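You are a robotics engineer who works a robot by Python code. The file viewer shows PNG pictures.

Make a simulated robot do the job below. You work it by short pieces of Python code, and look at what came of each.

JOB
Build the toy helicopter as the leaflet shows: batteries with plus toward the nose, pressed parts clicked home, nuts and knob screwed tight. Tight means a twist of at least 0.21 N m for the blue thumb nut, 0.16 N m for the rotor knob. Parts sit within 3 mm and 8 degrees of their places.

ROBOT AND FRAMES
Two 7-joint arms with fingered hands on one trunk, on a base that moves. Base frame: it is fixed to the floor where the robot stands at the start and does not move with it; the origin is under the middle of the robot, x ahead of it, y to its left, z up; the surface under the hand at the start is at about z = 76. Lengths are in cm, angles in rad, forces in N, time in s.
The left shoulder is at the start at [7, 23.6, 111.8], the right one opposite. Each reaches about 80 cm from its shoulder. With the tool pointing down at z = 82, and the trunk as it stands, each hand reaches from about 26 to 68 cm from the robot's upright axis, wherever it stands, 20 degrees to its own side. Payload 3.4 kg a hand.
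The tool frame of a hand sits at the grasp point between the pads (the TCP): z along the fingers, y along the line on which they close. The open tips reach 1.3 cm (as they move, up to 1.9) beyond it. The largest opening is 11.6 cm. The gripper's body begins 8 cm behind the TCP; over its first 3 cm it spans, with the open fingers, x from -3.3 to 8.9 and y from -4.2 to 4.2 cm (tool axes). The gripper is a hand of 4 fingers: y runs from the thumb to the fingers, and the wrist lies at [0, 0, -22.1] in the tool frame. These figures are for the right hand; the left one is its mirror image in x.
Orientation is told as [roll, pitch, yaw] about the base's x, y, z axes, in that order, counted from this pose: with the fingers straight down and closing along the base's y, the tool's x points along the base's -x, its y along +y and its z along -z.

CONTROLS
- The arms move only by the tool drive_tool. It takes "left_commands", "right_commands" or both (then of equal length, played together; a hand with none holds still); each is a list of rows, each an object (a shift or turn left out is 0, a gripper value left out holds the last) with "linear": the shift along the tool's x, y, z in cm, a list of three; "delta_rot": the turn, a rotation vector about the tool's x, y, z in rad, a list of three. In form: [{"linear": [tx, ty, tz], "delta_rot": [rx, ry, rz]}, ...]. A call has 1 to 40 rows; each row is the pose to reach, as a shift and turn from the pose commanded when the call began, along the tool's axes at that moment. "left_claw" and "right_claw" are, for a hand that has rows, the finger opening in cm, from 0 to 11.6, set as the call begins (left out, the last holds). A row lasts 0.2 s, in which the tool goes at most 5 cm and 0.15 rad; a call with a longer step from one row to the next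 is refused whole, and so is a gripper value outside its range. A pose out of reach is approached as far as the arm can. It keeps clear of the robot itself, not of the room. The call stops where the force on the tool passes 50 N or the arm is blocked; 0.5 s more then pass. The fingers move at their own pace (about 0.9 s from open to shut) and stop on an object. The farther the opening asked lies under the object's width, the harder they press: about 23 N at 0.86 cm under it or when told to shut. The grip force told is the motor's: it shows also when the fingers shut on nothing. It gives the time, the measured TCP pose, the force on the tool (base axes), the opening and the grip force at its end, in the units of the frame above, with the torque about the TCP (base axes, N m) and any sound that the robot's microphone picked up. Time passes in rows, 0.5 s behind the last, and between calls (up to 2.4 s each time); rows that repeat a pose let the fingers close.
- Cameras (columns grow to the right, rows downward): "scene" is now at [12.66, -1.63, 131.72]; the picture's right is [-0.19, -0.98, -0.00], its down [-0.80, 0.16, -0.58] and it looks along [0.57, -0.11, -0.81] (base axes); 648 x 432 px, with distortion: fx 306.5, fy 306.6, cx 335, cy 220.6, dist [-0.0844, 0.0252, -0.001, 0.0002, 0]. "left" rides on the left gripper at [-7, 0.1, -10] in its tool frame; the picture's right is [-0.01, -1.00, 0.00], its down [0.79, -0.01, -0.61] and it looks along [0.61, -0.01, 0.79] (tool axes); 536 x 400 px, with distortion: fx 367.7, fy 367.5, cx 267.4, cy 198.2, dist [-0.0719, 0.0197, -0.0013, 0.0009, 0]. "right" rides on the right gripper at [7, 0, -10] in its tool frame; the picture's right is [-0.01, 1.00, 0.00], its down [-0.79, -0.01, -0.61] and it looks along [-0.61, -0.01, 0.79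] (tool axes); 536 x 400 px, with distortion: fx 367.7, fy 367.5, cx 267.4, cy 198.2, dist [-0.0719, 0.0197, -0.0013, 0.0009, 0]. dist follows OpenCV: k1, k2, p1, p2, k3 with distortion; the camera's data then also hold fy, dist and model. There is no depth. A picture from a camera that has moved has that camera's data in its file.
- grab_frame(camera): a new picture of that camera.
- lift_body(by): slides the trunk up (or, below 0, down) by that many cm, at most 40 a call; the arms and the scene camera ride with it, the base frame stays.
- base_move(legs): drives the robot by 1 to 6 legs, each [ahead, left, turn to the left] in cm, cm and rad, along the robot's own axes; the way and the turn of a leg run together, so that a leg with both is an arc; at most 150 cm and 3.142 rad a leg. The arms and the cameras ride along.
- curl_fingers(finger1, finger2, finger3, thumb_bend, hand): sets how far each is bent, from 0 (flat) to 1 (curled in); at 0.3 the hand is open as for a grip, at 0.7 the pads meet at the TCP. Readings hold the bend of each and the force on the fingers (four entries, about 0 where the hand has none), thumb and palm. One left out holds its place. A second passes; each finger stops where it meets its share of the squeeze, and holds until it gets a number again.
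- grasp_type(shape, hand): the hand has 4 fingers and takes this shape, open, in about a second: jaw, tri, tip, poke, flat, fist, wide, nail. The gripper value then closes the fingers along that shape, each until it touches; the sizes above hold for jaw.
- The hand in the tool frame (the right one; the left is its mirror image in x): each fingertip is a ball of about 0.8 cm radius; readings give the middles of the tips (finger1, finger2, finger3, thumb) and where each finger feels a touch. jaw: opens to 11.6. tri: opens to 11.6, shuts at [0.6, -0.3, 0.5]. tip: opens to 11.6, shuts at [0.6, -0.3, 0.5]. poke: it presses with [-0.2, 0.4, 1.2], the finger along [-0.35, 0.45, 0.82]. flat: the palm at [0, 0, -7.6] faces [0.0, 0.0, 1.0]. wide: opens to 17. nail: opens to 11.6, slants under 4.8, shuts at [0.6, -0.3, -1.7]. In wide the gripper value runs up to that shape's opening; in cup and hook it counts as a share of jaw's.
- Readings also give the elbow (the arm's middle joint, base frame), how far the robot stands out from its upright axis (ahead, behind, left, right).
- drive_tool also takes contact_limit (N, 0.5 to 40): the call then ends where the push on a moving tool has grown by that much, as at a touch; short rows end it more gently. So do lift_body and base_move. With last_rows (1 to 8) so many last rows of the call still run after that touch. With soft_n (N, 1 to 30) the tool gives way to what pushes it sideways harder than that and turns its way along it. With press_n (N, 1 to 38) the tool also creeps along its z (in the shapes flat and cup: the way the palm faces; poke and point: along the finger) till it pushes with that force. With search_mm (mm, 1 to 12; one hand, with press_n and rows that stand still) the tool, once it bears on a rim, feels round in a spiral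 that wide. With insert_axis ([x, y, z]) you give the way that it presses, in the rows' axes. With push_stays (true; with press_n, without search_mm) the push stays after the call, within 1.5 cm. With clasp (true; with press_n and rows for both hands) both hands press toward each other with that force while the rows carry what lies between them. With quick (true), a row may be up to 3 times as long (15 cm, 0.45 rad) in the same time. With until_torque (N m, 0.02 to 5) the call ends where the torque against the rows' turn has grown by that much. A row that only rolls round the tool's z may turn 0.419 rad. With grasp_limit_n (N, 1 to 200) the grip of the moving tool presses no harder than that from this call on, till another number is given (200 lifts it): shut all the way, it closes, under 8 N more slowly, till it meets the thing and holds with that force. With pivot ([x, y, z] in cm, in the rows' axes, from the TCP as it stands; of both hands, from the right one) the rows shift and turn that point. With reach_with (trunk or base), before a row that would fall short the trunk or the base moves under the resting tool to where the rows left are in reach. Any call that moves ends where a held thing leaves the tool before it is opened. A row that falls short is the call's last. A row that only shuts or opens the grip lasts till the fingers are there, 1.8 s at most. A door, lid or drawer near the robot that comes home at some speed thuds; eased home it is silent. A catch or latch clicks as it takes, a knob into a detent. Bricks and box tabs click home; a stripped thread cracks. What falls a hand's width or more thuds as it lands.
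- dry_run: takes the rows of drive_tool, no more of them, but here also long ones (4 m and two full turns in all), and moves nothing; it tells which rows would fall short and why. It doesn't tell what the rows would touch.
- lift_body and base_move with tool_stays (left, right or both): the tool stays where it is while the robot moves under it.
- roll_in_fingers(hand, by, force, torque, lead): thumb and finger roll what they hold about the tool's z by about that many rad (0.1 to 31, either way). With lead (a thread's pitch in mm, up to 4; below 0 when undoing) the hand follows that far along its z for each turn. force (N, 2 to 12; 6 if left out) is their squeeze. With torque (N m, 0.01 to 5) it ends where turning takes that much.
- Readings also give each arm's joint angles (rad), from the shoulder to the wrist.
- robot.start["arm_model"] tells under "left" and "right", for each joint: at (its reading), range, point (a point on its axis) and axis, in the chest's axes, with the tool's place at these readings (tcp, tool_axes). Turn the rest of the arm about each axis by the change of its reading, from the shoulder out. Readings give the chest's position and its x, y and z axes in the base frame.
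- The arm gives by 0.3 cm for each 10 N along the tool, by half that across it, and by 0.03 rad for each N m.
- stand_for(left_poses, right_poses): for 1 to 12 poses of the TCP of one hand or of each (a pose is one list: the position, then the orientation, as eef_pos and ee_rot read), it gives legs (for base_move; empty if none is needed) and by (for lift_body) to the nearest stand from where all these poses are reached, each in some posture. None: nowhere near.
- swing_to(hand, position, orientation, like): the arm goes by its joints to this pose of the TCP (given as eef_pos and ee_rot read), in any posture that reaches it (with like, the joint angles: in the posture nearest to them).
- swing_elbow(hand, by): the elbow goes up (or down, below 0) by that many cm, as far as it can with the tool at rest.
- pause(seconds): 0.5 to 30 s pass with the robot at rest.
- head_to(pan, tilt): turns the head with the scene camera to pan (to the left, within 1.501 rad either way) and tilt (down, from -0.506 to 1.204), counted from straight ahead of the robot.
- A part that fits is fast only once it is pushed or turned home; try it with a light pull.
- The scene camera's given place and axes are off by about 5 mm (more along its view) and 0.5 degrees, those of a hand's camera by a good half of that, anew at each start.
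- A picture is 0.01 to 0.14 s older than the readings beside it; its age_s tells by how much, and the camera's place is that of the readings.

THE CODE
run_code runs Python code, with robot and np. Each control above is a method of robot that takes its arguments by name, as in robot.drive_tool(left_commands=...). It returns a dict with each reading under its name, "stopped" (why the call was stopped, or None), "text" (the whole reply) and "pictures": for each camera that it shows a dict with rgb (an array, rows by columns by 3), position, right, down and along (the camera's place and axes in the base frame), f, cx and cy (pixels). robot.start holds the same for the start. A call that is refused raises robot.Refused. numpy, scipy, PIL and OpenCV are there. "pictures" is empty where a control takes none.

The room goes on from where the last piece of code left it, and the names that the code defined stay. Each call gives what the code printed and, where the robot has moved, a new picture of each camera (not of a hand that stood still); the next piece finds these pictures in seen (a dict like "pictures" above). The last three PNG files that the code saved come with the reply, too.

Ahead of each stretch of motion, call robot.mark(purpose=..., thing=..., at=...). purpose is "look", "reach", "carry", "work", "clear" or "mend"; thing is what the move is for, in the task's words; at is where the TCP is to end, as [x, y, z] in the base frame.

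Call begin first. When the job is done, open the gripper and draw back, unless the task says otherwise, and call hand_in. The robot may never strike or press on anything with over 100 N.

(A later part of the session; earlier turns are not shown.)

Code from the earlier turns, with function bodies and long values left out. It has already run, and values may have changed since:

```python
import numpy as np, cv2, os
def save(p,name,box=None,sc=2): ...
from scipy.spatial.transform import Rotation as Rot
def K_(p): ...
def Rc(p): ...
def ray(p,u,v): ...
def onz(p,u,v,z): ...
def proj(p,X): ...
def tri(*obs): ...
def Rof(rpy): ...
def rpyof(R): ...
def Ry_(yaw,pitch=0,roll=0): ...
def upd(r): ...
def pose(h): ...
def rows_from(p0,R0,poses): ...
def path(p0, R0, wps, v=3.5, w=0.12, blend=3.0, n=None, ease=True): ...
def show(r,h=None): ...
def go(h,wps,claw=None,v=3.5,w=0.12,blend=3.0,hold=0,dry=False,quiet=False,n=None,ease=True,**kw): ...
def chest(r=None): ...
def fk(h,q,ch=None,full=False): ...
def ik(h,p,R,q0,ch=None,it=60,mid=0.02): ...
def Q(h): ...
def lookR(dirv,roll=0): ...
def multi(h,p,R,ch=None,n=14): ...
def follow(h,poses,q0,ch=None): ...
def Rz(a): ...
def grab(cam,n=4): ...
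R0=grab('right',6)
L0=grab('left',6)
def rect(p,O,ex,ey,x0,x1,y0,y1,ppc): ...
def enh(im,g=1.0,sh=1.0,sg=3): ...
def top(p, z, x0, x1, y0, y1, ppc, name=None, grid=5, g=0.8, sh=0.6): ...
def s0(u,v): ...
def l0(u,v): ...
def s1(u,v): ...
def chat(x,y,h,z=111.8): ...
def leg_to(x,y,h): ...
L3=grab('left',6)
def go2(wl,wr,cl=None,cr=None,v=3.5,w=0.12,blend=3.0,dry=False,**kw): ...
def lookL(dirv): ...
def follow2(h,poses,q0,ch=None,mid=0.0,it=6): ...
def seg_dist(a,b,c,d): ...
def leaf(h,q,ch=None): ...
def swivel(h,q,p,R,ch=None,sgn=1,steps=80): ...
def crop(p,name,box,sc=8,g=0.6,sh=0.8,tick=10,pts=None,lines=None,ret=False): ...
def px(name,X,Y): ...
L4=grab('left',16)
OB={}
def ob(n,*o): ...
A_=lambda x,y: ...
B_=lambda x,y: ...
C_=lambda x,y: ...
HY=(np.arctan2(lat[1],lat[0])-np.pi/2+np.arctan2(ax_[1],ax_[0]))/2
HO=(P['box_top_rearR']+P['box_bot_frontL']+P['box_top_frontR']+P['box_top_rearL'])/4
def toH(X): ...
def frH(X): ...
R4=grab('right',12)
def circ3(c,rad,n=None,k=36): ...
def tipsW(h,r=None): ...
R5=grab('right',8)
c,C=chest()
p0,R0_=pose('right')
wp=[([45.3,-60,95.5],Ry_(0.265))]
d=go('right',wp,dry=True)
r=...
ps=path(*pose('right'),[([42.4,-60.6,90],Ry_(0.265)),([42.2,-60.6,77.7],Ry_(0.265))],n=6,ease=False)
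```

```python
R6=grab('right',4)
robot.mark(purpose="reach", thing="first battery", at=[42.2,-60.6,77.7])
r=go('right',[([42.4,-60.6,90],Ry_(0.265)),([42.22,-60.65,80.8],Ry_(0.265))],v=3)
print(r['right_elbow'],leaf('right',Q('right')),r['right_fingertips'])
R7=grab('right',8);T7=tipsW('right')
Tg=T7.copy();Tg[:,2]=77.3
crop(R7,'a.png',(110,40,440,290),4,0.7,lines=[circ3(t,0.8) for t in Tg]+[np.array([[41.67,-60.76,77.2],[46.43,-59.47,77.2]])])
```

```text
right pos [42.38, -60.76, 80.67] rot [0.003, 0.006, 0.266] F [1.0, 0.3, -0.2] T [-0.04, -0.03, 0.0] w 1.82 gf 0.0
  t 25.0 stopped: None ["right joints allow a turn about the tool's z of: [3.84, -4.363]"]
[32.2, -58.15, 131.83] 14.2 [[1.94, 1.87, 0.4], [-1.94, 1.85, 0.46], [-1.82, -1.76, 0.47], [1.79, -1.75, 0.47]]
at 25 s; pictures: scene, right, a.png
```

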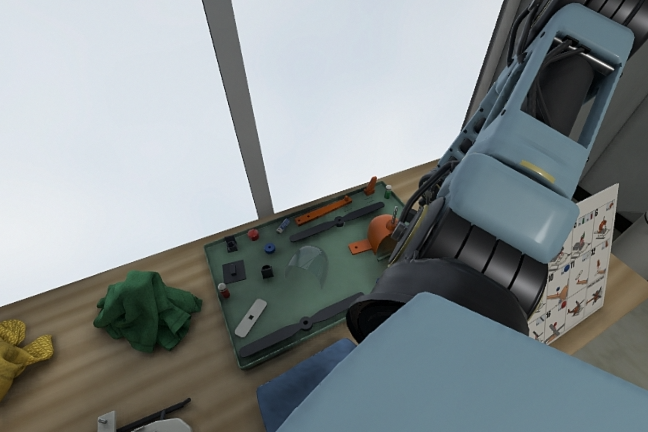

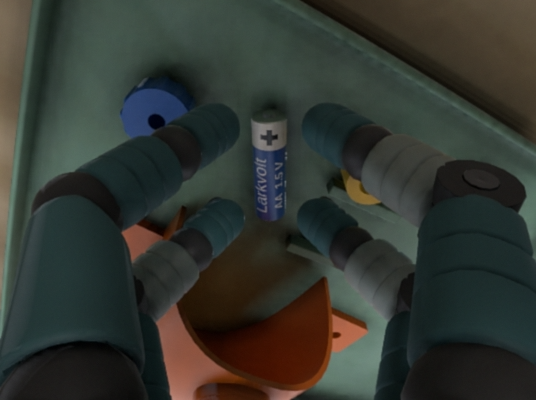

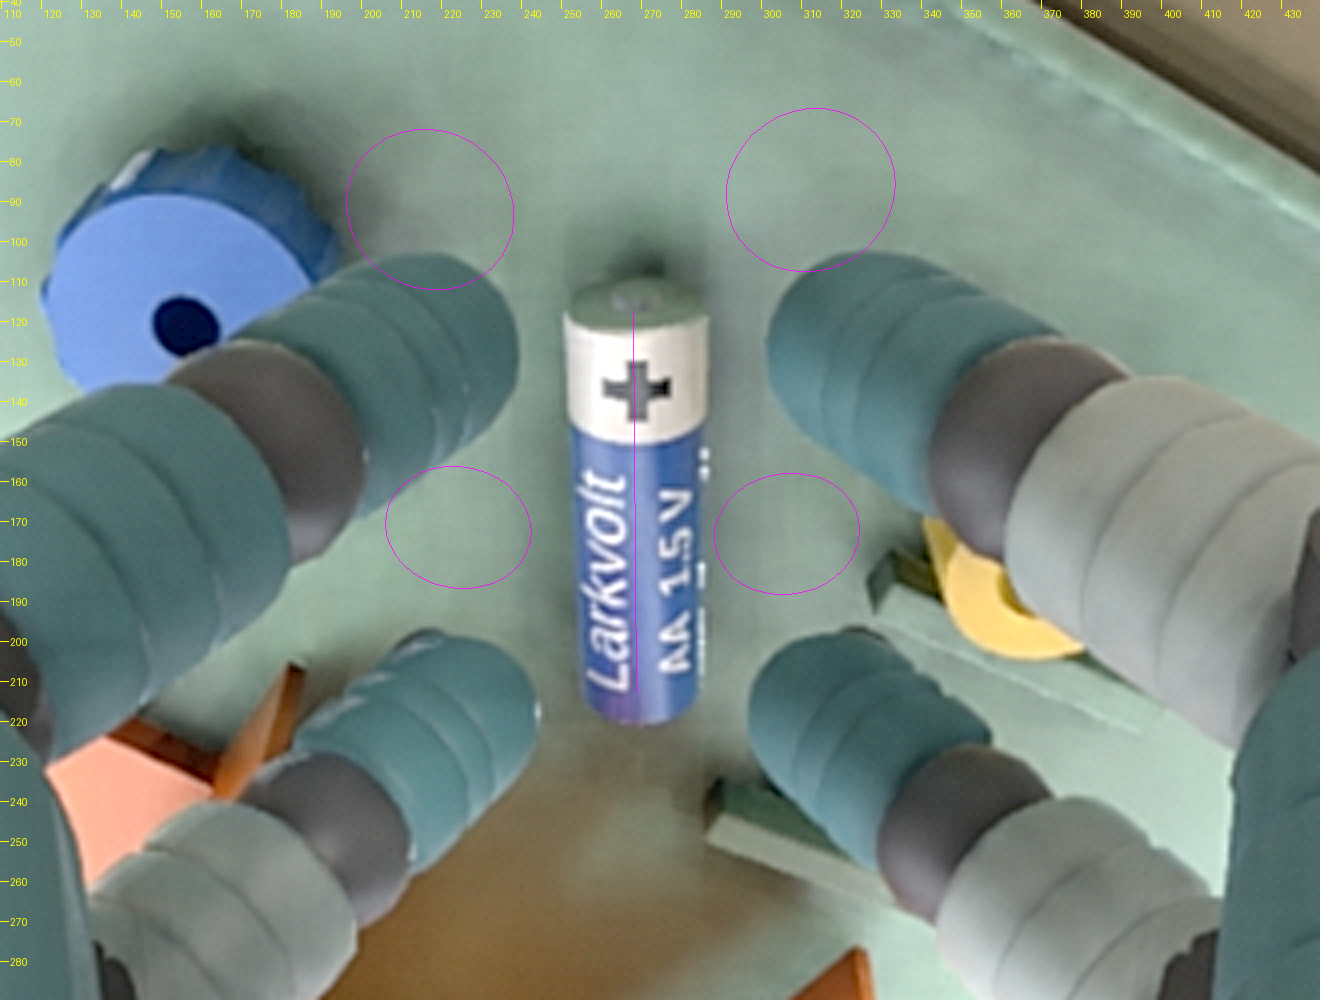

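```python
def rel(h,dW,drot=None,n=None,claw=None,hold=0,step=1.0,quiet=False,pre=None,**kw):
    # straight move by dW (base axes) from the commanded pose; drot: rotation vector in base axes
    p0,R0=pose(h);dW=np.array(dW,float);drot=np.zeros(3) if drot is None else np.array(drot,float)
    n=n or max(1,int(np.ceil(max(np.linalg.norm(dW)/step,np.linalg.norm(drot)/0.12))))
    rows=[];base=np.zeros(3)
    if pre is not None:
        base=np.array(pre,float);rows.append(dict(linear=list(map(float,R0.T@base)),delta_rot=list(map(float,R0.T@drot))))
        rows+=[dict(linear=list(map(float,R0.T@(base+(dW-base)*k/n))),delta_rot=list(map(float,R0.T@drot))) for k in range(1,n+1)]
    else:
        rows=[dict(linear=list(map(float,R0.T@dW*k/n)),delta_rot=list(map(float,R0.T@drot*k/n))) for k in range(1,n+1)]
    rows+=[rows[-1]]*hold
    a={h+'_commands':rows}
    if claw is not None:a[h+'_claw']=claw
    r=upd(robot.drive_tool(**a,**kw))
    if not quiet: show(r,h);print('  tips',r[h+'_fingertips'],'ff',r[h+'_finger forces'])
    return r
r=rel('right',[-0.3,0.02,-3.5],pre=[-0.3,0.02,-1.0],step=0.4,contact_limit=3)
```

```text
right pos [42.08, -60.64, 77.8] rot [0.001, 0.006, 0.266] F [-0.6, 0.2, 1.8] T [-0.03, 0.02, 0.02] w 1.95 gf 0.1
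  t 27.8 stopped: stopped in row 10 (right hand): the force on the tool changed by as much as was asked; the commanded pose now lies on the row's line, as far along as the tool got ["right joints allow a turn about the tool's z of: [3.84, -4.538]", "stopped in row 10 (right hand): the force on the tool changed by as much as was asked; the commanded pose now lies on the row's line, as far along as the tool got"]
  tips [[1.94, 1.87, 0.4], [-1.97, 1.78, 0.44], [-1.9, -1.81, 0.37], [1.9, -1.84, 0.43]] ff [0.0, 0.1, 0.3, 0.1, 1.0, 0.1]
at 28 s; pictures: scene, right
```

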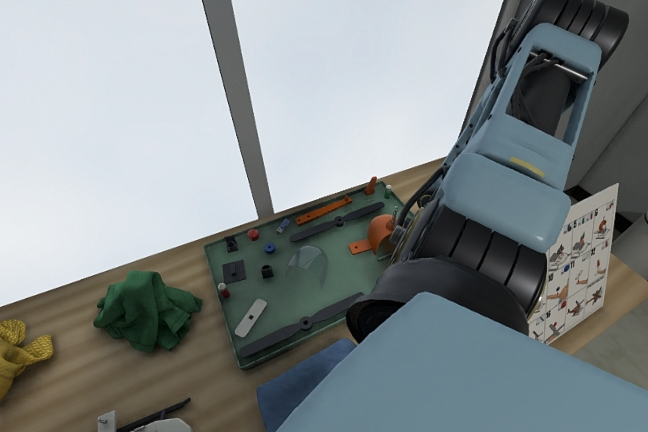

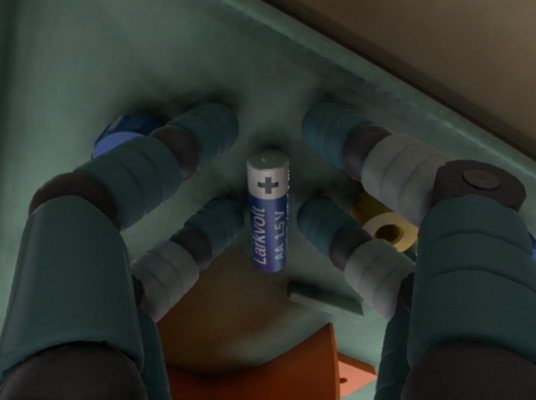

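```python
robot.mark(purpose="work", thing="pinch the first battery", at=[42.1,-60.6,77.8])
r=upd(robot.curl_fingers(hand='right',finger2=0.74,finger3=0.74));show(r,'right');print(r['right_fingertips'],r['right_bend'],r['right_finger forces'])
print([l for l in r['text'].split('\n') if l.startswith('right')])
R8=grab('right',6);crop(R8,'a.png',(160,90,380,310),5,0.6)
```

```text
right pos [42.1, -60.64, 77.77] rot [0.001, 0.006, 0.266] F [0.7, 0.4, 1.0] T [-0.03, 0.03, -0.03] w 2.04 gf 6.7
  t 28.6 stopped: None []
[[1.94, 1.87, 0.4], [-1.92, 1.21, 0.4], [-1.88, -1.34, 0.43], [1.9, -1.84, 0.43]] [0.63, 0.68, 0.66, 0.63] [0.1, 5.9, 6.3, 0.0, 0.9, 0.0]
['right_eef_pos: [42.1, -60.64, 77.77]', 'right_ee_rot: [0.001, 0.006, 0.266]', 'right_force: [0.7, 0.4, 1.0]', 'right_mean force: [-0.1, -0.13, 0.94]', 'right_wrist_torque: [-0.03, 0.03, -0.03]', 'right_gripper_width: 2.04', 'right_gripper_force: 6.7', 'right_shape: fingers', 'right_bend: [0.63, 0.68, 0.66, 0.63]', 'right_finger forces: [0.1, 5.9, 6.3, 0.0, 0.9, 0.0]', 'right_fingertips: [[1.94, 1.87, 0.4], [-1.92, 1.21, 0.4], [-1.88, -1.34, 0.43], [1.9, -1.84, 0.43]]', 'right_touch: [-, [-1.88, 0.63, 0.57], [-1.95, -0.85, 0.47], [1.59, -2.02, 1.27]]', 'right_joint angles: [0.136, 2.032, -1.475, 1.977, -1.297, 0.234, 1.422]', 'right_elbow: [34.24, -59.16, 129.37]']
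at 29 s; pictures: scene, a.png
```

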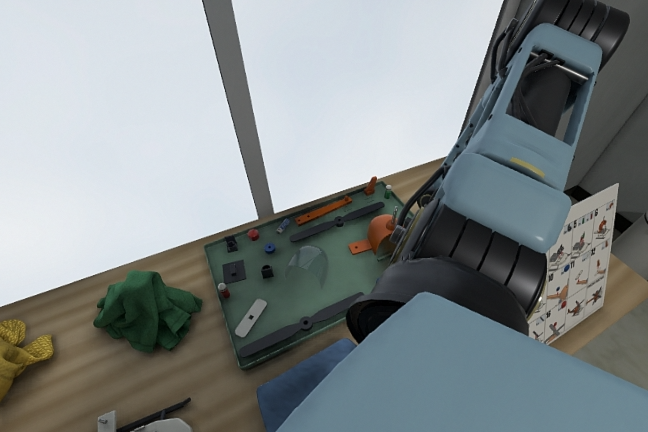

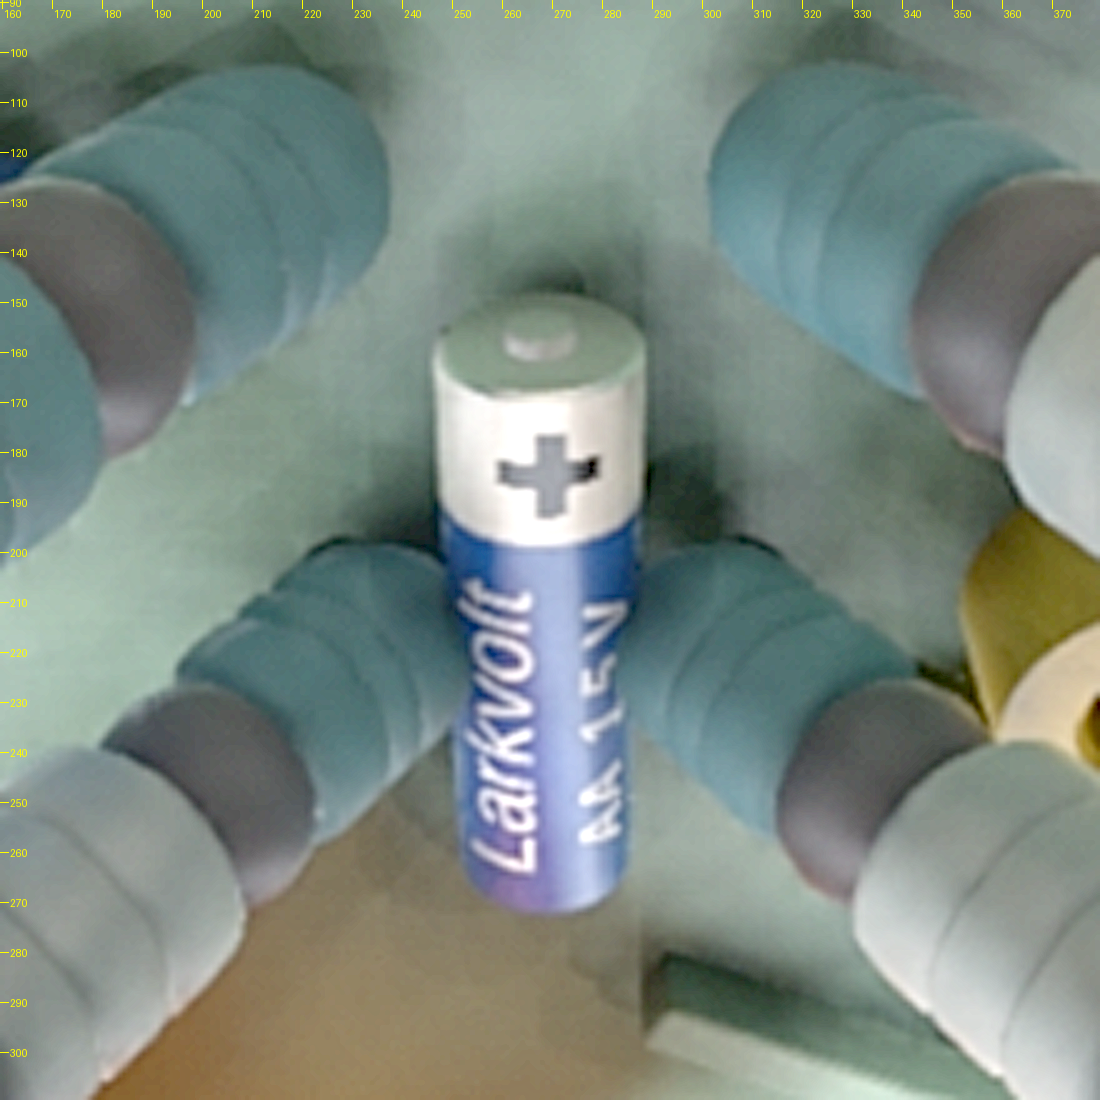

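```python
YH=HY+np.pi  # tool yaw with the camera on the nose side
def sim(h,wps,v=3.5):
    ps=path(*pose(h),wps,v);o=follow2(h,ps,Q(h))
    print('  maxerr',round(max(x[1] for x in o),2),'minmargin',round(min(x[2] for x in o),2),'leaf',min(leaf(h,x[0]) for x in o),'min elbow z',round(min(fk(h,x[0],None,True)[2][3][2] for x in o),1),'end',o[-1][0],fk(h,o[-1][0],None,True)[2][3])
tp=frH([2.0,1.2,5.6]);print(tp)
wp=[([42.1,-60.6,85],Ry_(0.265)),([46,-48,92],Ry_(0.45)),([53,-25,93],Ry_(0.9)),(frH([6,1.2,10]),Ry_(YH)),(tp,Ry_(YH))]
sim('right',wp);d=go('right',wp,dry=True)
```

```text
[46.228  7.803 84.75 ]
  maxerr 26.49 minmargin 0.02 leaf 14.0 min elbow z 128.5 end [-1.132  2.546  1.067  1.789 -1.471  0.984  2.269] [ 51.594 -38.916 128.829]
26 every row is in reach
right fingertips at the last pose, as now bent (base frame): [[43.7, 6.4, 84.4], [45.3, 10.0, 84.4], [47.7, 9.3, 84.5], [47.2, 5.5, 84.3]]
at 29 s; pictures: scene
```

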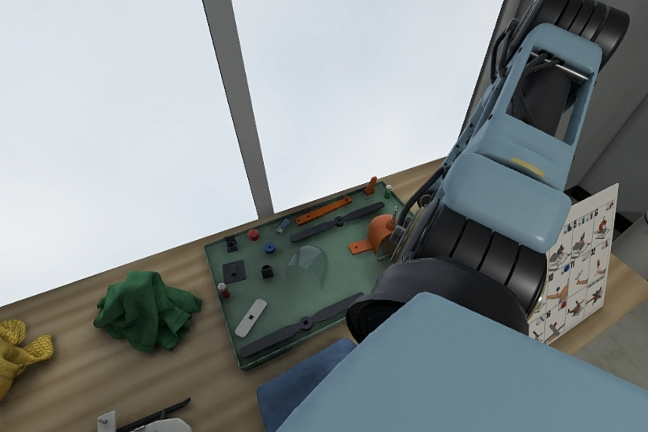

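```python
robot.mark(purpose="carry", thing="first battery", at=[float(x) for x in tp])
r=go('right',wp)
print(r['right_elbow'],r['right_joint angles'],r['right_fingertips'],r['right_finger forces'],r['chest position'])
R9=grab('right',8);L5=grab('left',8)
def boxlines():
    L=[]
    for sx in (-1,1):
        L.append(frH([[sx*1.22,-2.62,2.05],[sx*2.9,-2.62,2.05],[sx*2.9,2.62,2.05],[sx*1.22,2.62,2.05]]))
    for y in (-1.2,1.2): L+= [frH([[0.65,y-.4,.15],[0.65,y+.4,.15]]),frH([[0.25,y,.15],[1.05,y,.15]])]
    for y in (-8.45,8.45): L.append(frH([[0,y,0],[0,y,1.75]]))
    L+=[frH([[-9.85,0,0],[-9.85,0,2.15]]),frH([[-6.95,0,0],[-6.95,0,1.2]])]
    for y in (-1.8,1.8): L.append(frH([[5.02,y-1.58,.45],[8.18,y-1.58,.45],[8.18,y+1.58,.45],[5.02,y+1.58,.45],[5.02,y-1.58,.45]]))
    return L
crop(R9,'a.png',(90,0,420,300),4,0.6,lines=boxlines());crop(L5,'b.png',(190,120,400,300),6,0.6,lines=boxlines())
```

```text
right pos [45.93, 7.87, 84.8] rot [-0.004, -0.002, 1.309] F [0.2, -0.5, -0.6] T [0.01, -0.01, 0.0] w 2.06 gf 5.4
  t 36.1 stopped: None ["right joints allow a turn about the tool's z of: [1.047, -5.061]"]
[48.72, -22.68, 108.56] [1.154, -0.01, -1.517, 1.396, -1.998, 1.552, 2.016] [[1.94, 1.87, 0.4], [-1.92, 1.08, 0.41], [-1.88, -1.34, 0.43], [1.9, -1.84, 0.43]] [0.0, 5.6, 5.7, 0.1, 0.0, 0.0] [11.68, -14.38, 119.79]
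at 36 s; pictures: scene, right, a.png, b.png
```

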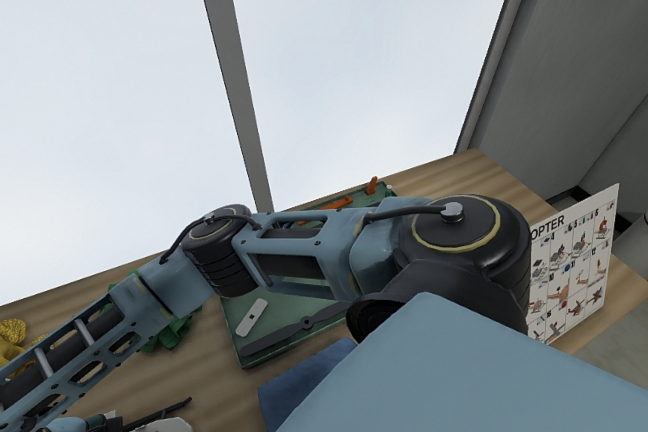

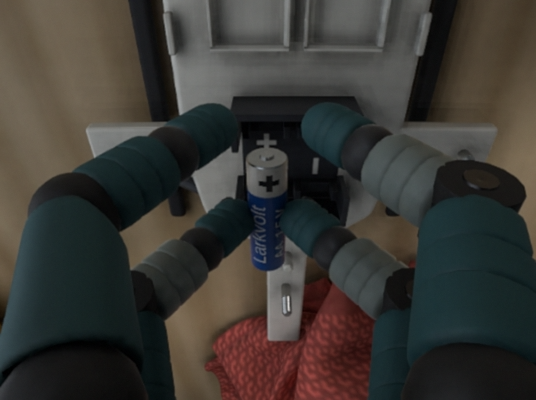

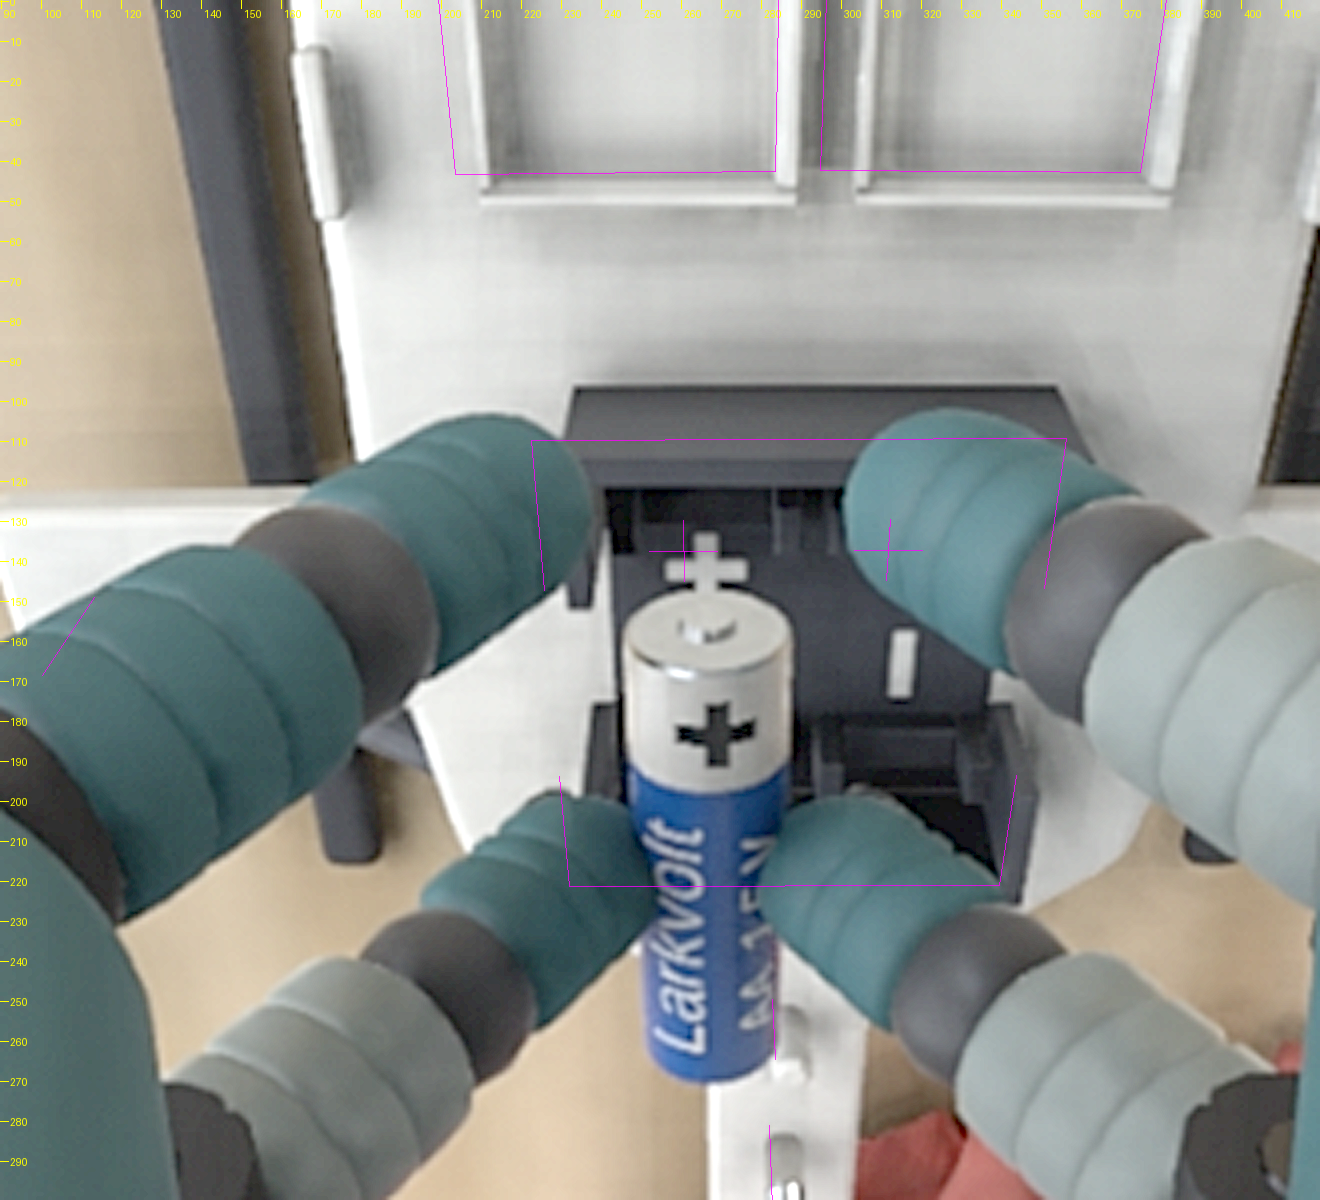

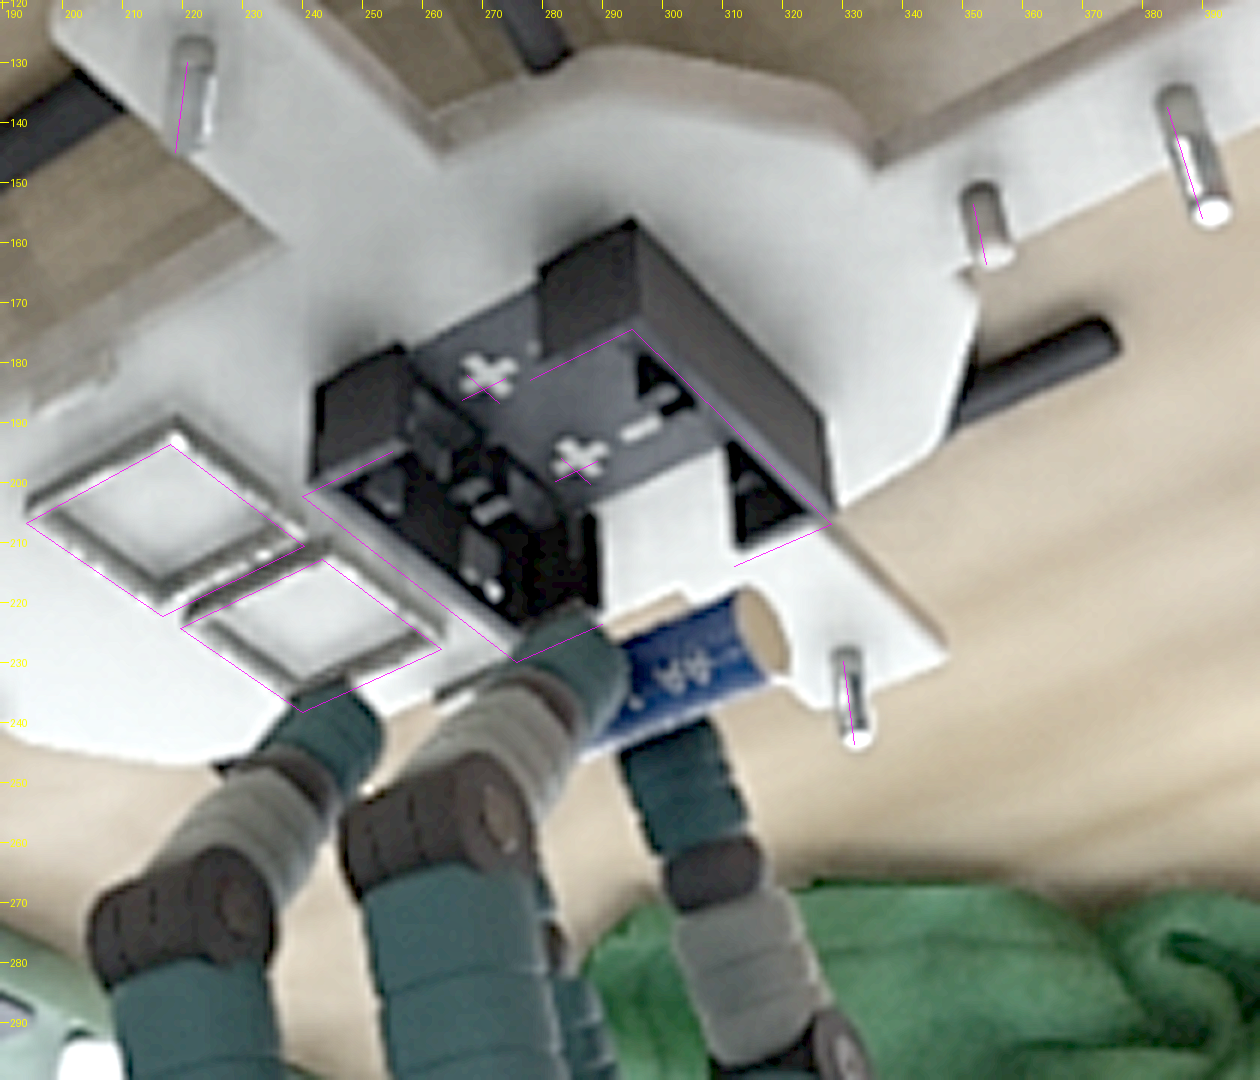

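```python
crop(R9,'a.png',(70,0,290,150),6,0.7);crop(R9,'b.png',(290,0,510,150),6,0.7);crop(R9,'c.png',(230,130,370,350),5.5,0.55)
```

```text
at 36 s; pictures: a.png, b.png, c.png
```

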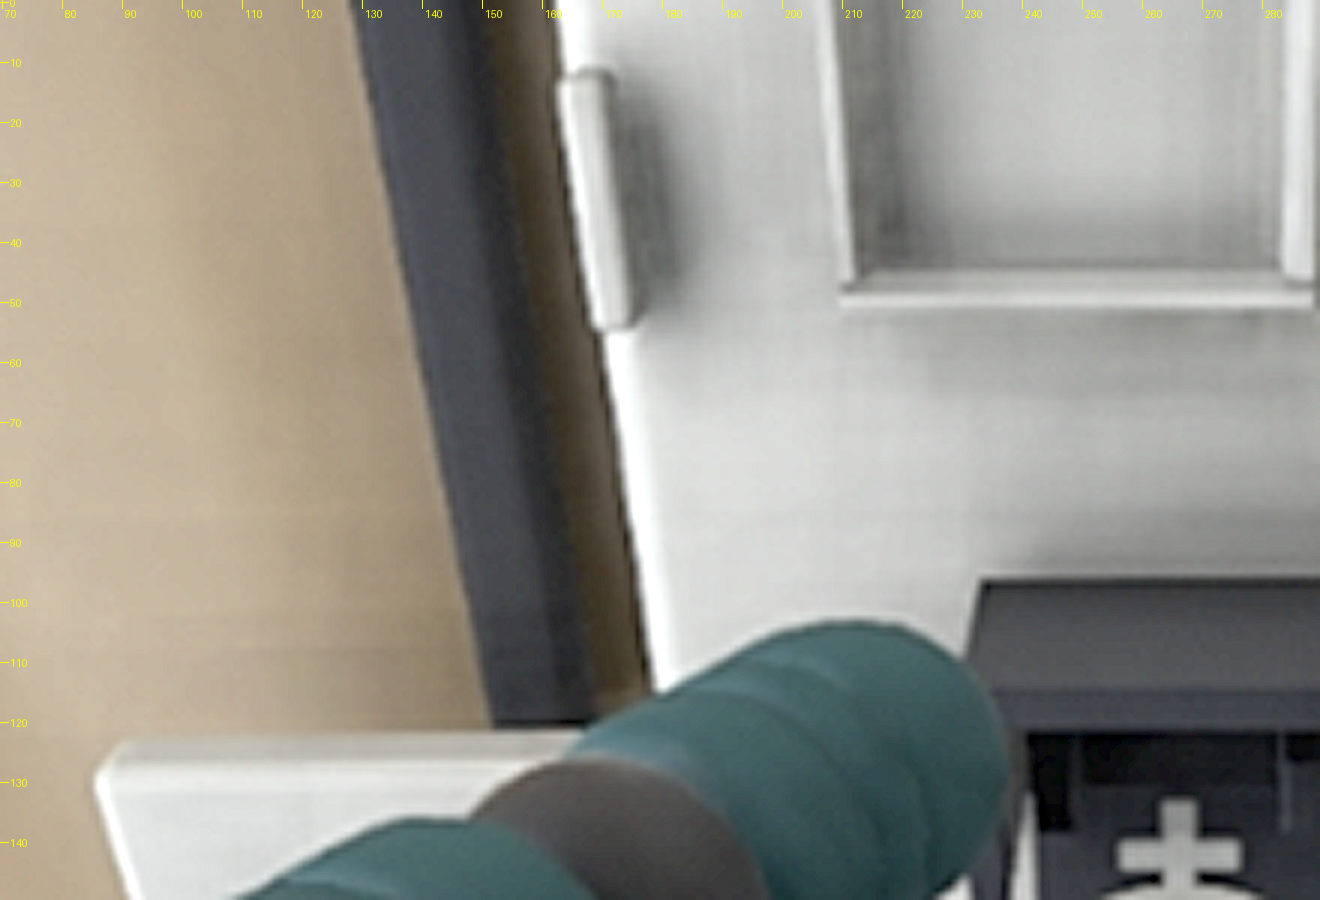

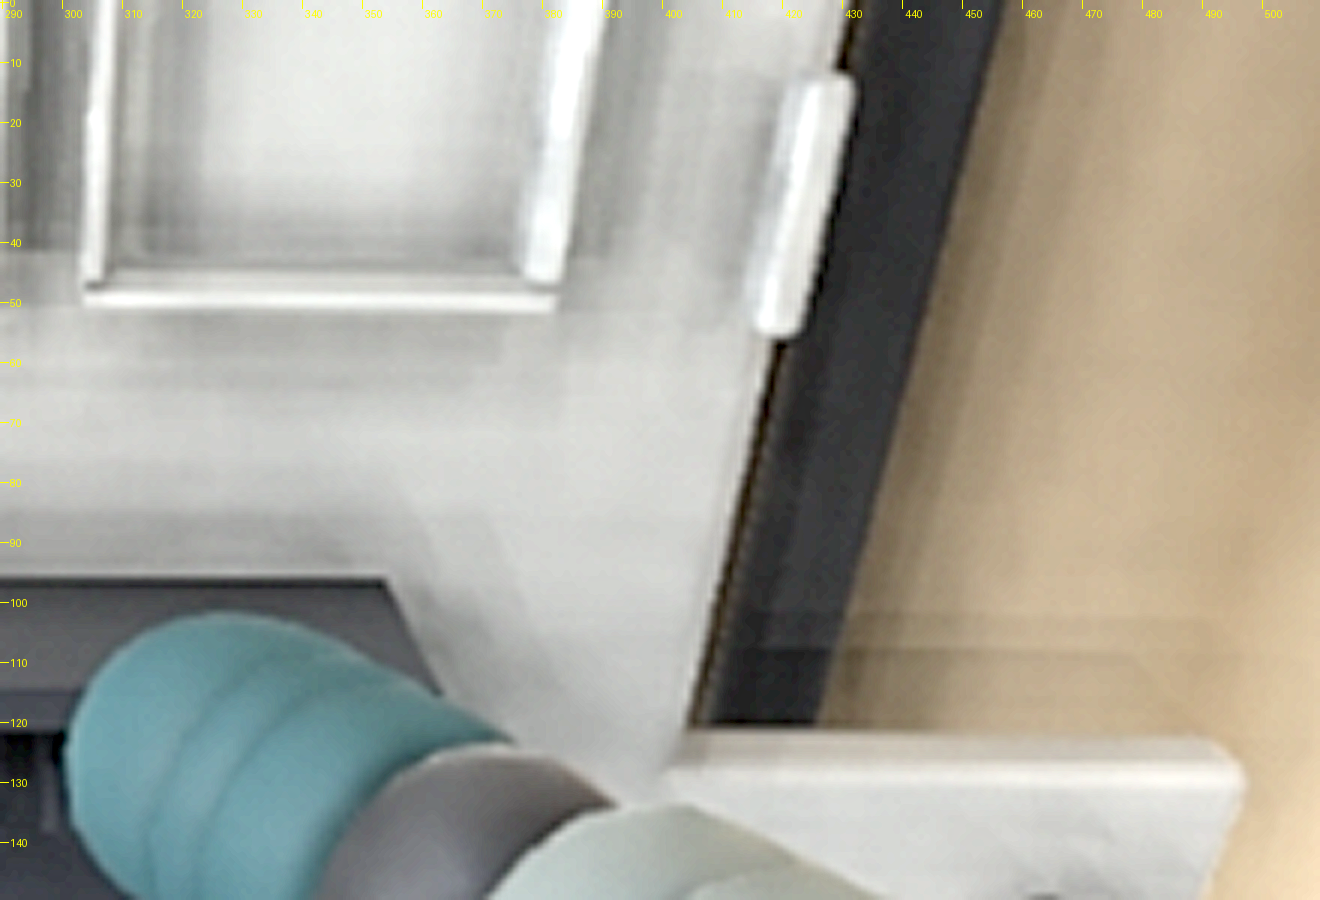

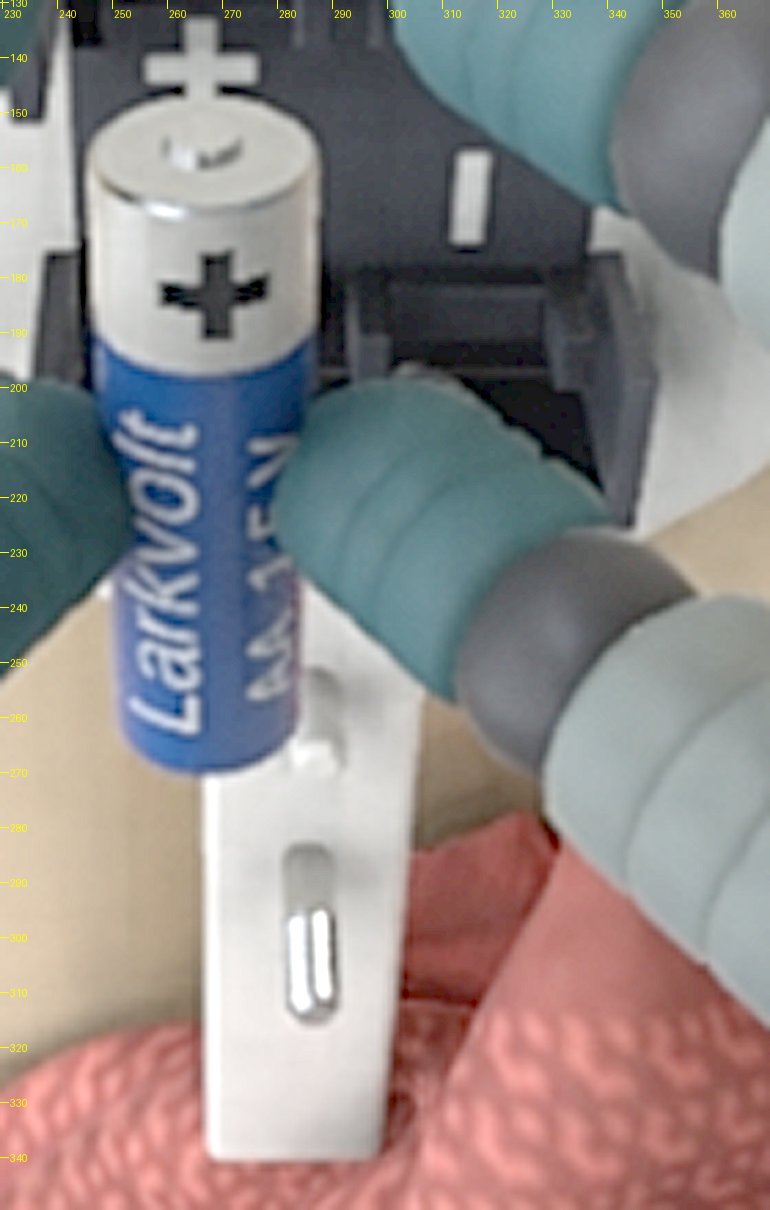

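```python
from scipy.optimize import least_squares
ob('wL_front',A_(93,778));ob('wR_front',B_(1243,776));ob('box_bot_frontL',A_(980,578));ob('box_bot_frontR',B_(386,578))
ob('plusL',A_(1179,856));ob('minusR',C_(470,198));ob('sL_rearout',A_(840,309));ob('sR_rearout',B_(557,311));ob('sL_rearin',A_(1314,307));ob('sR_rearin',B_(82,307))
ob('tabL',A_(593,204));ob('tabR',B_(803,208));ob('box_top_rearR',C_(636,529));ob('box_top_cutrearR',C_(659,374));ob('box_bot_cutrearR',C_(622,252));ob('box_bot_cutrearL',C_(46,254))
ob('studT_base',C_(308,863));ob('studT_top',C_(313,1008));ob('pin_top',C_(316,756));ob('tail_L',C_(205,1161));ob('tail_R',C_(384,1161))
par=dict(bx=2.9,by=2.62,bh=2.05,cx=1.22,wy=8.45,wh=1.75,wx=1.33,wt=9.78,sx=-9.85,sh=2.15,px=-6.95,ph=1.2,s0=5.0,s1=8.2,so=3.4,si=0.25,shh=0.45,plx=0.65,sl=1.2,fh=0.15,tn=13.45,tx=5.6,ty=4.96,th=0.55,bz=0.15,kx=13.6,ky=7.05,kz=-1.9,kr=-6.3,krz=-2.7,ex=-15,ey=1.1)
def model(m):
    M={}
    for S,sg in (('L',1),('R',-1)):
        M['plus'+S]=[m['plx'],sg*m['sl'],m['fh']];M['minus'+S]=[-m['plx'],sg*m['sl'],m['fh']]
        for nm,x in (('rear',-m['bx']),('front',m['bx']),('cutrear',-m['cx']),('cutfront',m['cx'])):
            M['box_top_'+nm+S]=[x,sg*m['by'],m['bh']];M['box_bot_'+nm+S]=[x,sg*m['by'],0]
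        M['w'+S+'_rear']=[-m['wx'],sg*m['wt'],0];M['w'+S+'_front']=[m['wx'],sg*m['wt'],0]
        M['stud'+S+'_base']=[0,sg*m['wy'],m['bz']];M['stud'+S+'_top']=[0,sg*m['wy'],m['wh']]
        for a,x in (('rear',m['s0']),('front',m['s1'])):
            for b,y in (('out',m['so']),('in',m['si'])): M['s'+S+'_'+a+b]=[x,sg*y,m['shh']]
        M['tab'+S]=[m['tx'],sg*m['ty'],m['th']];M['skid'+S+'_tip']=[m['kx'],sg*m['ky'],m['kz']];M['skid'+S+'_rear']=[m['kr'],sg*m['ky'],m['krz']]
        M['tail_'+S]=[m['ex'],sg*m['ey'],0]
    M.update(studT_base=[m['sx'],0,m['bz']],studT_top=[m['sx'],0,m['sh']],pin_base=[m['px'],0,m['bz']],pin_top=[m['px'],0,m['ph']],tabN=[m['tn'],0,m['th']])
    return {k:np.array(v,float) for k,v in M.items()}
def adj(p,he=None,nz=None):
    q=dict(p);R=Rc(p);pos=np.array(p['position'],float)
    if he is not None: pos=pos+R@he[:3];R=R@Rot.from_rotvec(he[3:]).as_matrix()
    if nz is not None: pos=pos+nz[:3];R=Rot.from_rotvec(nz[3:]).as_matrix()@R
    q.update(position=pos,right=R[:,0],down=R[:,1],along=R[:,2]);return q
# tray points for the right camera
ob('nut2',(R5,204.3,43.3),(R7,156.2,121.3));ob('spacer',(R5,334.4,87));ob('nut1',(R5,409.8,117));ob('batAplus',(R5,271.3,55),(R7,268.8,137));ob('shellcornerL',(R5,309,170.5),(R7,324.8,276.3))
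ob('shellholeR',(R4,154.8,111.9),(R5,145.4,122.5));ob('shellcornerR',(R5,0,0)) if 0 else None
PICS=[('left',L0),('left',L3),('left',L4),('right',R9),('right',R0),('right',R4),('right',R5),('right',R7)]
def pid(p):
    for i,(h,q) in enumerate(PICS):
        if np.allclose(q['position'],p['position']): return i
free=['nut2','spacer','nut1','batAplus','shellcornerL','shellholeR'];keys=list(par)
obs=[(k,pid(o[0]),o[1],o[2]) for k,v in OB.items() for o in v if (k in model(par) or k in free)]
def unpack(x):
    m=dict(zip(keys,x[:len(keys)]));i=len(keys);hp=x[i:i+4];i+=4;he={'left':x[i:i+6],'right':x[i+6:i+12]};i+=12
    nz=x[i:i+6*len(PICS)].reshape(-1,6);i+=6*len(PICS);fp=dict(zip(free,x[i:].reshape(-1,3)));return m,hp,he,nz,fp
def resid(x):
    m,hp,he,nz,fp=unpack(x);M=model(m);cams=[adj(p,he[h],nz[i]) for i,(h,p) in enumerate(PICS)];res=[]
    for k,i,u,v in obs:
        X=fp[k] if k in fp else Rz(hp[3])@M[k]+hp[:3]
        res+=list((proj(cams[i],X)-[u,v])/0.5)
    sg=np.array([.2,.2,.25,.005,.005,.005]);res+=list(he['left']/sg)+list(he['right']/sg)+list((nz/np.array([.1,.1,.08,.002,.002,.002])).ravel())
    res+=[(m[k]-par[k])/1.0 for k in keys]
    return np.array(res)
x0=np.r_[[par[k] for k in keys],HO,HY,np.zeros(12+6*len(PICS)),np.concatenate([tri(*OB[k])[0] for k in free])]
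sol=least_squares(resid,x0,loss='soft_l1');m,hp,HE,nz,fp=unpack(sol.x)
print({k:round(v,2) for k,v in m.items()});print(hp,HE);print(nz);print(fp)
rr=sol.fun[:2*len(obs)].reshape(-1,2)*0.5;print('rms',np.sqrt((rr**2).mean()),[(obs[i][:2],rr[i].round(1)) for i in np.argsort(-np.linalg.norm(rr,axis=1))[:6]])
```

```text
{'bx': np.float64(2.89), 'by': np.float64(2.63), 'bh': np.float64(1.98), 'cx': np.float64(1.23), 'wy': np.float64(8.4), 'wh': np.float64(1.63), 'wx': np.float64(1.34), 'wt': np.float64(9.68), 'sx': np.float64(-9.77), 'sh': np.float64(2.1), 'px': np.float64(-6.9), 'ph': np.float64(1.06), 's0': np.float64(4.93), 's1': np.float64(8.16), 'so': np.float64(3.41), 'si': np.float64(0.29), 'shh': np.float64(0.43), 'plx': np.float64(0.65), 'sl': np.float64(1.2), 'fh': np.float64(0.1), 'tn': np.float64(13.39), 'tx': np.float64(5.61), 'ty': np.float64(4.92), 'th': np.float64(0.46), 'bz': np.float64(0.14), 'kx': np.float64(13.55), 'ky': np.float64(7.01), 'kz': np.float64(-1.93), 'kr': np.float64(-6.28), 'krz': np.float64(-3.08), 'ex': np.float64(-16.36), 'ey': np.float64(1.24)}
[45.511 10.074 79.383 -1.84 ] {'left': array([-0.111,  0.023,  0.059, -0.002,  0.   ,  0.   ]), 'right': array([-0.157, -0.046, -0.108,  0.003,  0.001,  0.002])}
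[[-0.013  0.021 -0.031 -0.    -0.    -0.   ]
 [-0.009  0.004  0.039 -0.     0.001 -0.   ]
 [-0.001  0.007 -0.01   0.     0.     0.001]
 [ 0.024 -0.034  0.004 -0.     0.    -0.   ]
 [ 0.002 -0.023  0.    -0.    -0.    -0.   ]
 [-0.037 -0.016  0.006 -0.     0.    -0.   ]
 [ 0.033  0.048  0.026  0.001 -0.001  0.   ]
 [ 0.002 -0.005 -0.034 -0.     0.     0.   ]]
{'nut2': array([ 42.357, -65.109,  78.116]), 'spacer': array([ 42.934, -56.105,  77.99 ]), 'nut1': array([ 43.48 , -50.143,  78.118]), 'batAplus': array([ 42.028, -60.793,  77.911]), 'shellcornerL': array([ 50.599, -55.144,  76.573]), 'shellholeR': array([ 49.425, -68.524,  77.097])}
rms 0.4253124849843954 [(('wL_rear', 1), array([-1.8,  0.4])), (('studR_top', 2), array([ 0.1, -1.7])), (('sL_rearout', 2), array([0.8, 1.4])), (('minusL', 2), array([ 1.5, -0.4])), (('studT_top', 0), array([-0.9,  1.2])), (('sR_frontout', 1), array([1.3, 0.5]))]
at 36 s; pictures: none, as the robot has not moved
```

```python
MD=model(m);HO=hp[:3].copy();HY=hp[3];YH=HY+np.pi
def cal(p,h): return adj(p,HE[h])
def G(h,n=8):
    p=grab(h,n);return cal(p,h) if h!='scene' else p
def boxlines():
    L=[]
    for sx in (-1,1): L.append(frH([[sx*1.23,-2.63,1.98],[sx*2.89,-2.63,1.98],[sx*2.89,2.63,1.98],[sx*1.23,2.63,1.98]]))
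    L.append(frH([[2.89,-2.63,0],[2.89,2.63,0]]))
    for y in (-1.2,1.2): L+= [frH([[0.65,y-.4,.1],[0.65,y+.4,.1]]),frH([[0.25,y,.1],[1.05,y,.1]])]
    for y in (-8.4,8.4): L.append(frH([[0,y,0],[0,y,1.63]]))
    L+=[frH([[-9.77,0,0],[-9.77,0,2.1]]),frH([[-6.9,0,0],[-6.9,0,1.06]])]
    for s_ in (-1,1):
        L.append(frH([[4.93,s_*.29,.43],[8.16,s_*.29,.43],[8.16,s_*3.41,.43],[4.93,s_*3.41,.43],[4.93,s_*.29,.43]]))
        L.append(frH([[-1.34,s_*5,0],[-1.34,s_*9.68,0],[1.34,s_*9.68,0],[1.34,s_*5,0]]))
    return L
def pnp(p,clicks,rot=True):
    # shift (and slightly turn) the camera so that named chassis points meet their clicks
    def f(x):
        q=adj(p,None,x);return np.r_[np.concatenate([(proj(q,frH(MD[k] if isinstance(k,str) else k))-[u,v])/0.5 for k,(_,u,v) in clicks]),x/np.array([.3,.3,.15,.002,.002,.006])]
    s_=least_squares(f,np.zeros(6));print('pnp',s_.x,'rms px',round(float(np.sqrt((s_.fun[:-6]**2).mean())*0.5),2));return adj(p,None,s_.x)
R9c=adj(R9,HE['right'],nz[3]);L5c=cal(L5,'left')
crop(L5c,'a.png',(190,120,400,300),6,0.6,lines=boxlines())
L5c=pnp(L5c,[('plusR',A_(487,375)),('plusL',A_(580,458)),('box_top_frontR',A_(310,479)),('box_top_rearL',A_(836,512)),('box_bot_rearR',A_(633,217)),('studT_top',A_(1211,213)),('studL_top',A_(857,739)),('wL_rear',A_(949,655)),('sR_frontout',A_(27,510))])
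def cyl(c,ax,rad,ln,p):
    ax=np.array(ax,float)/np.linalg.norm(ax);a=c+ax*ln/2;b=c-ax*ln/2;s_=np.cross(ax,c-p['position']);s_*=rad/np.linalg.norm(s_)
    return [circ3(a,rad,ax),circ3(b,rad,ax),np.array([a+s_,b+s_]),np.array([a-s_,b-s_])]
def fitbat(pR,plus,wid,topend,pL=None,minus=None,c0=None):
    def f(x):
        c=x[:3];ax=Rz(HY+x[3])@np.array([np.cos(x[4]),0,np.sin(x[4])]);a=c+ax*2.45;b=c-ax*2.45
        s_=np.cross(ax,a-pR['position']);s_*=0.715/np.linalg.norm(s_);up=np.cross(np.cross(ax,[0,0,1]),ax)*0.715
        r_=list(proj(pR,a)-plus)+[np.linalg.norm(proj(pR,a+s_)-proj(pR,a-s_))-wid]+list(proj(pR,b+up)-topend)
        if pL is not None: r_+=list(proj(pL,b)-minus)
        return np.array(r_+[x[4]/0.1])
    s_=least_squares(f,np.r_[c0,0,0]);x=s_.x;print('battery in H',toH(x[:3]),'yaw',round(x[3],3),'pitch',round(x[4],3),s_.fun.round(1));return x
xb=fitbat(R9c,[266.5,156.9],41.3,[266.7,269.7],L5c,A_(763,633)[1:],frH([0,1.2,5]))
tp,tR=pose('right');print('in tool',tR.T@(xb[:3]-tp),'tips in H',toH(tipsW('right')))
axb=Rz(HY+xb[3])@np.array([np.cos(xb[4]),0,np.sin(xb[4])])
crop(L5c,'a.png',(230,150,350,270),9,0.5,lines=boxlines()+cyl(xb[:3],axb,.715,4.9,L5c))
crop(R9c,'b.png',(210,85,380,280),6,0.4,lines=boxlines()+cyl(xb[:3],axb,.715,4.9,R9c))
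```

```text
pnp [-0.015 -0.088  0.134 -0.001 -0.     0.002] rms px 0.5
battery in H [0.194 1.16  4.684] yaw -0.003 pitch 0.013 [-0.  -0.3  1.3 -0.   0.3  0.3 -0.5  0.1]
in tool [-1.817 -0.18   0.737] tips in H [[ 3.966 -0.865  5.005]
 [ 0.1   -0.103  5.006]
 [ 0.123  2.318  4.996]
 [ 3.899  2.845  4.99 ]]
at 36 s; pictures: a.png, b.png
```

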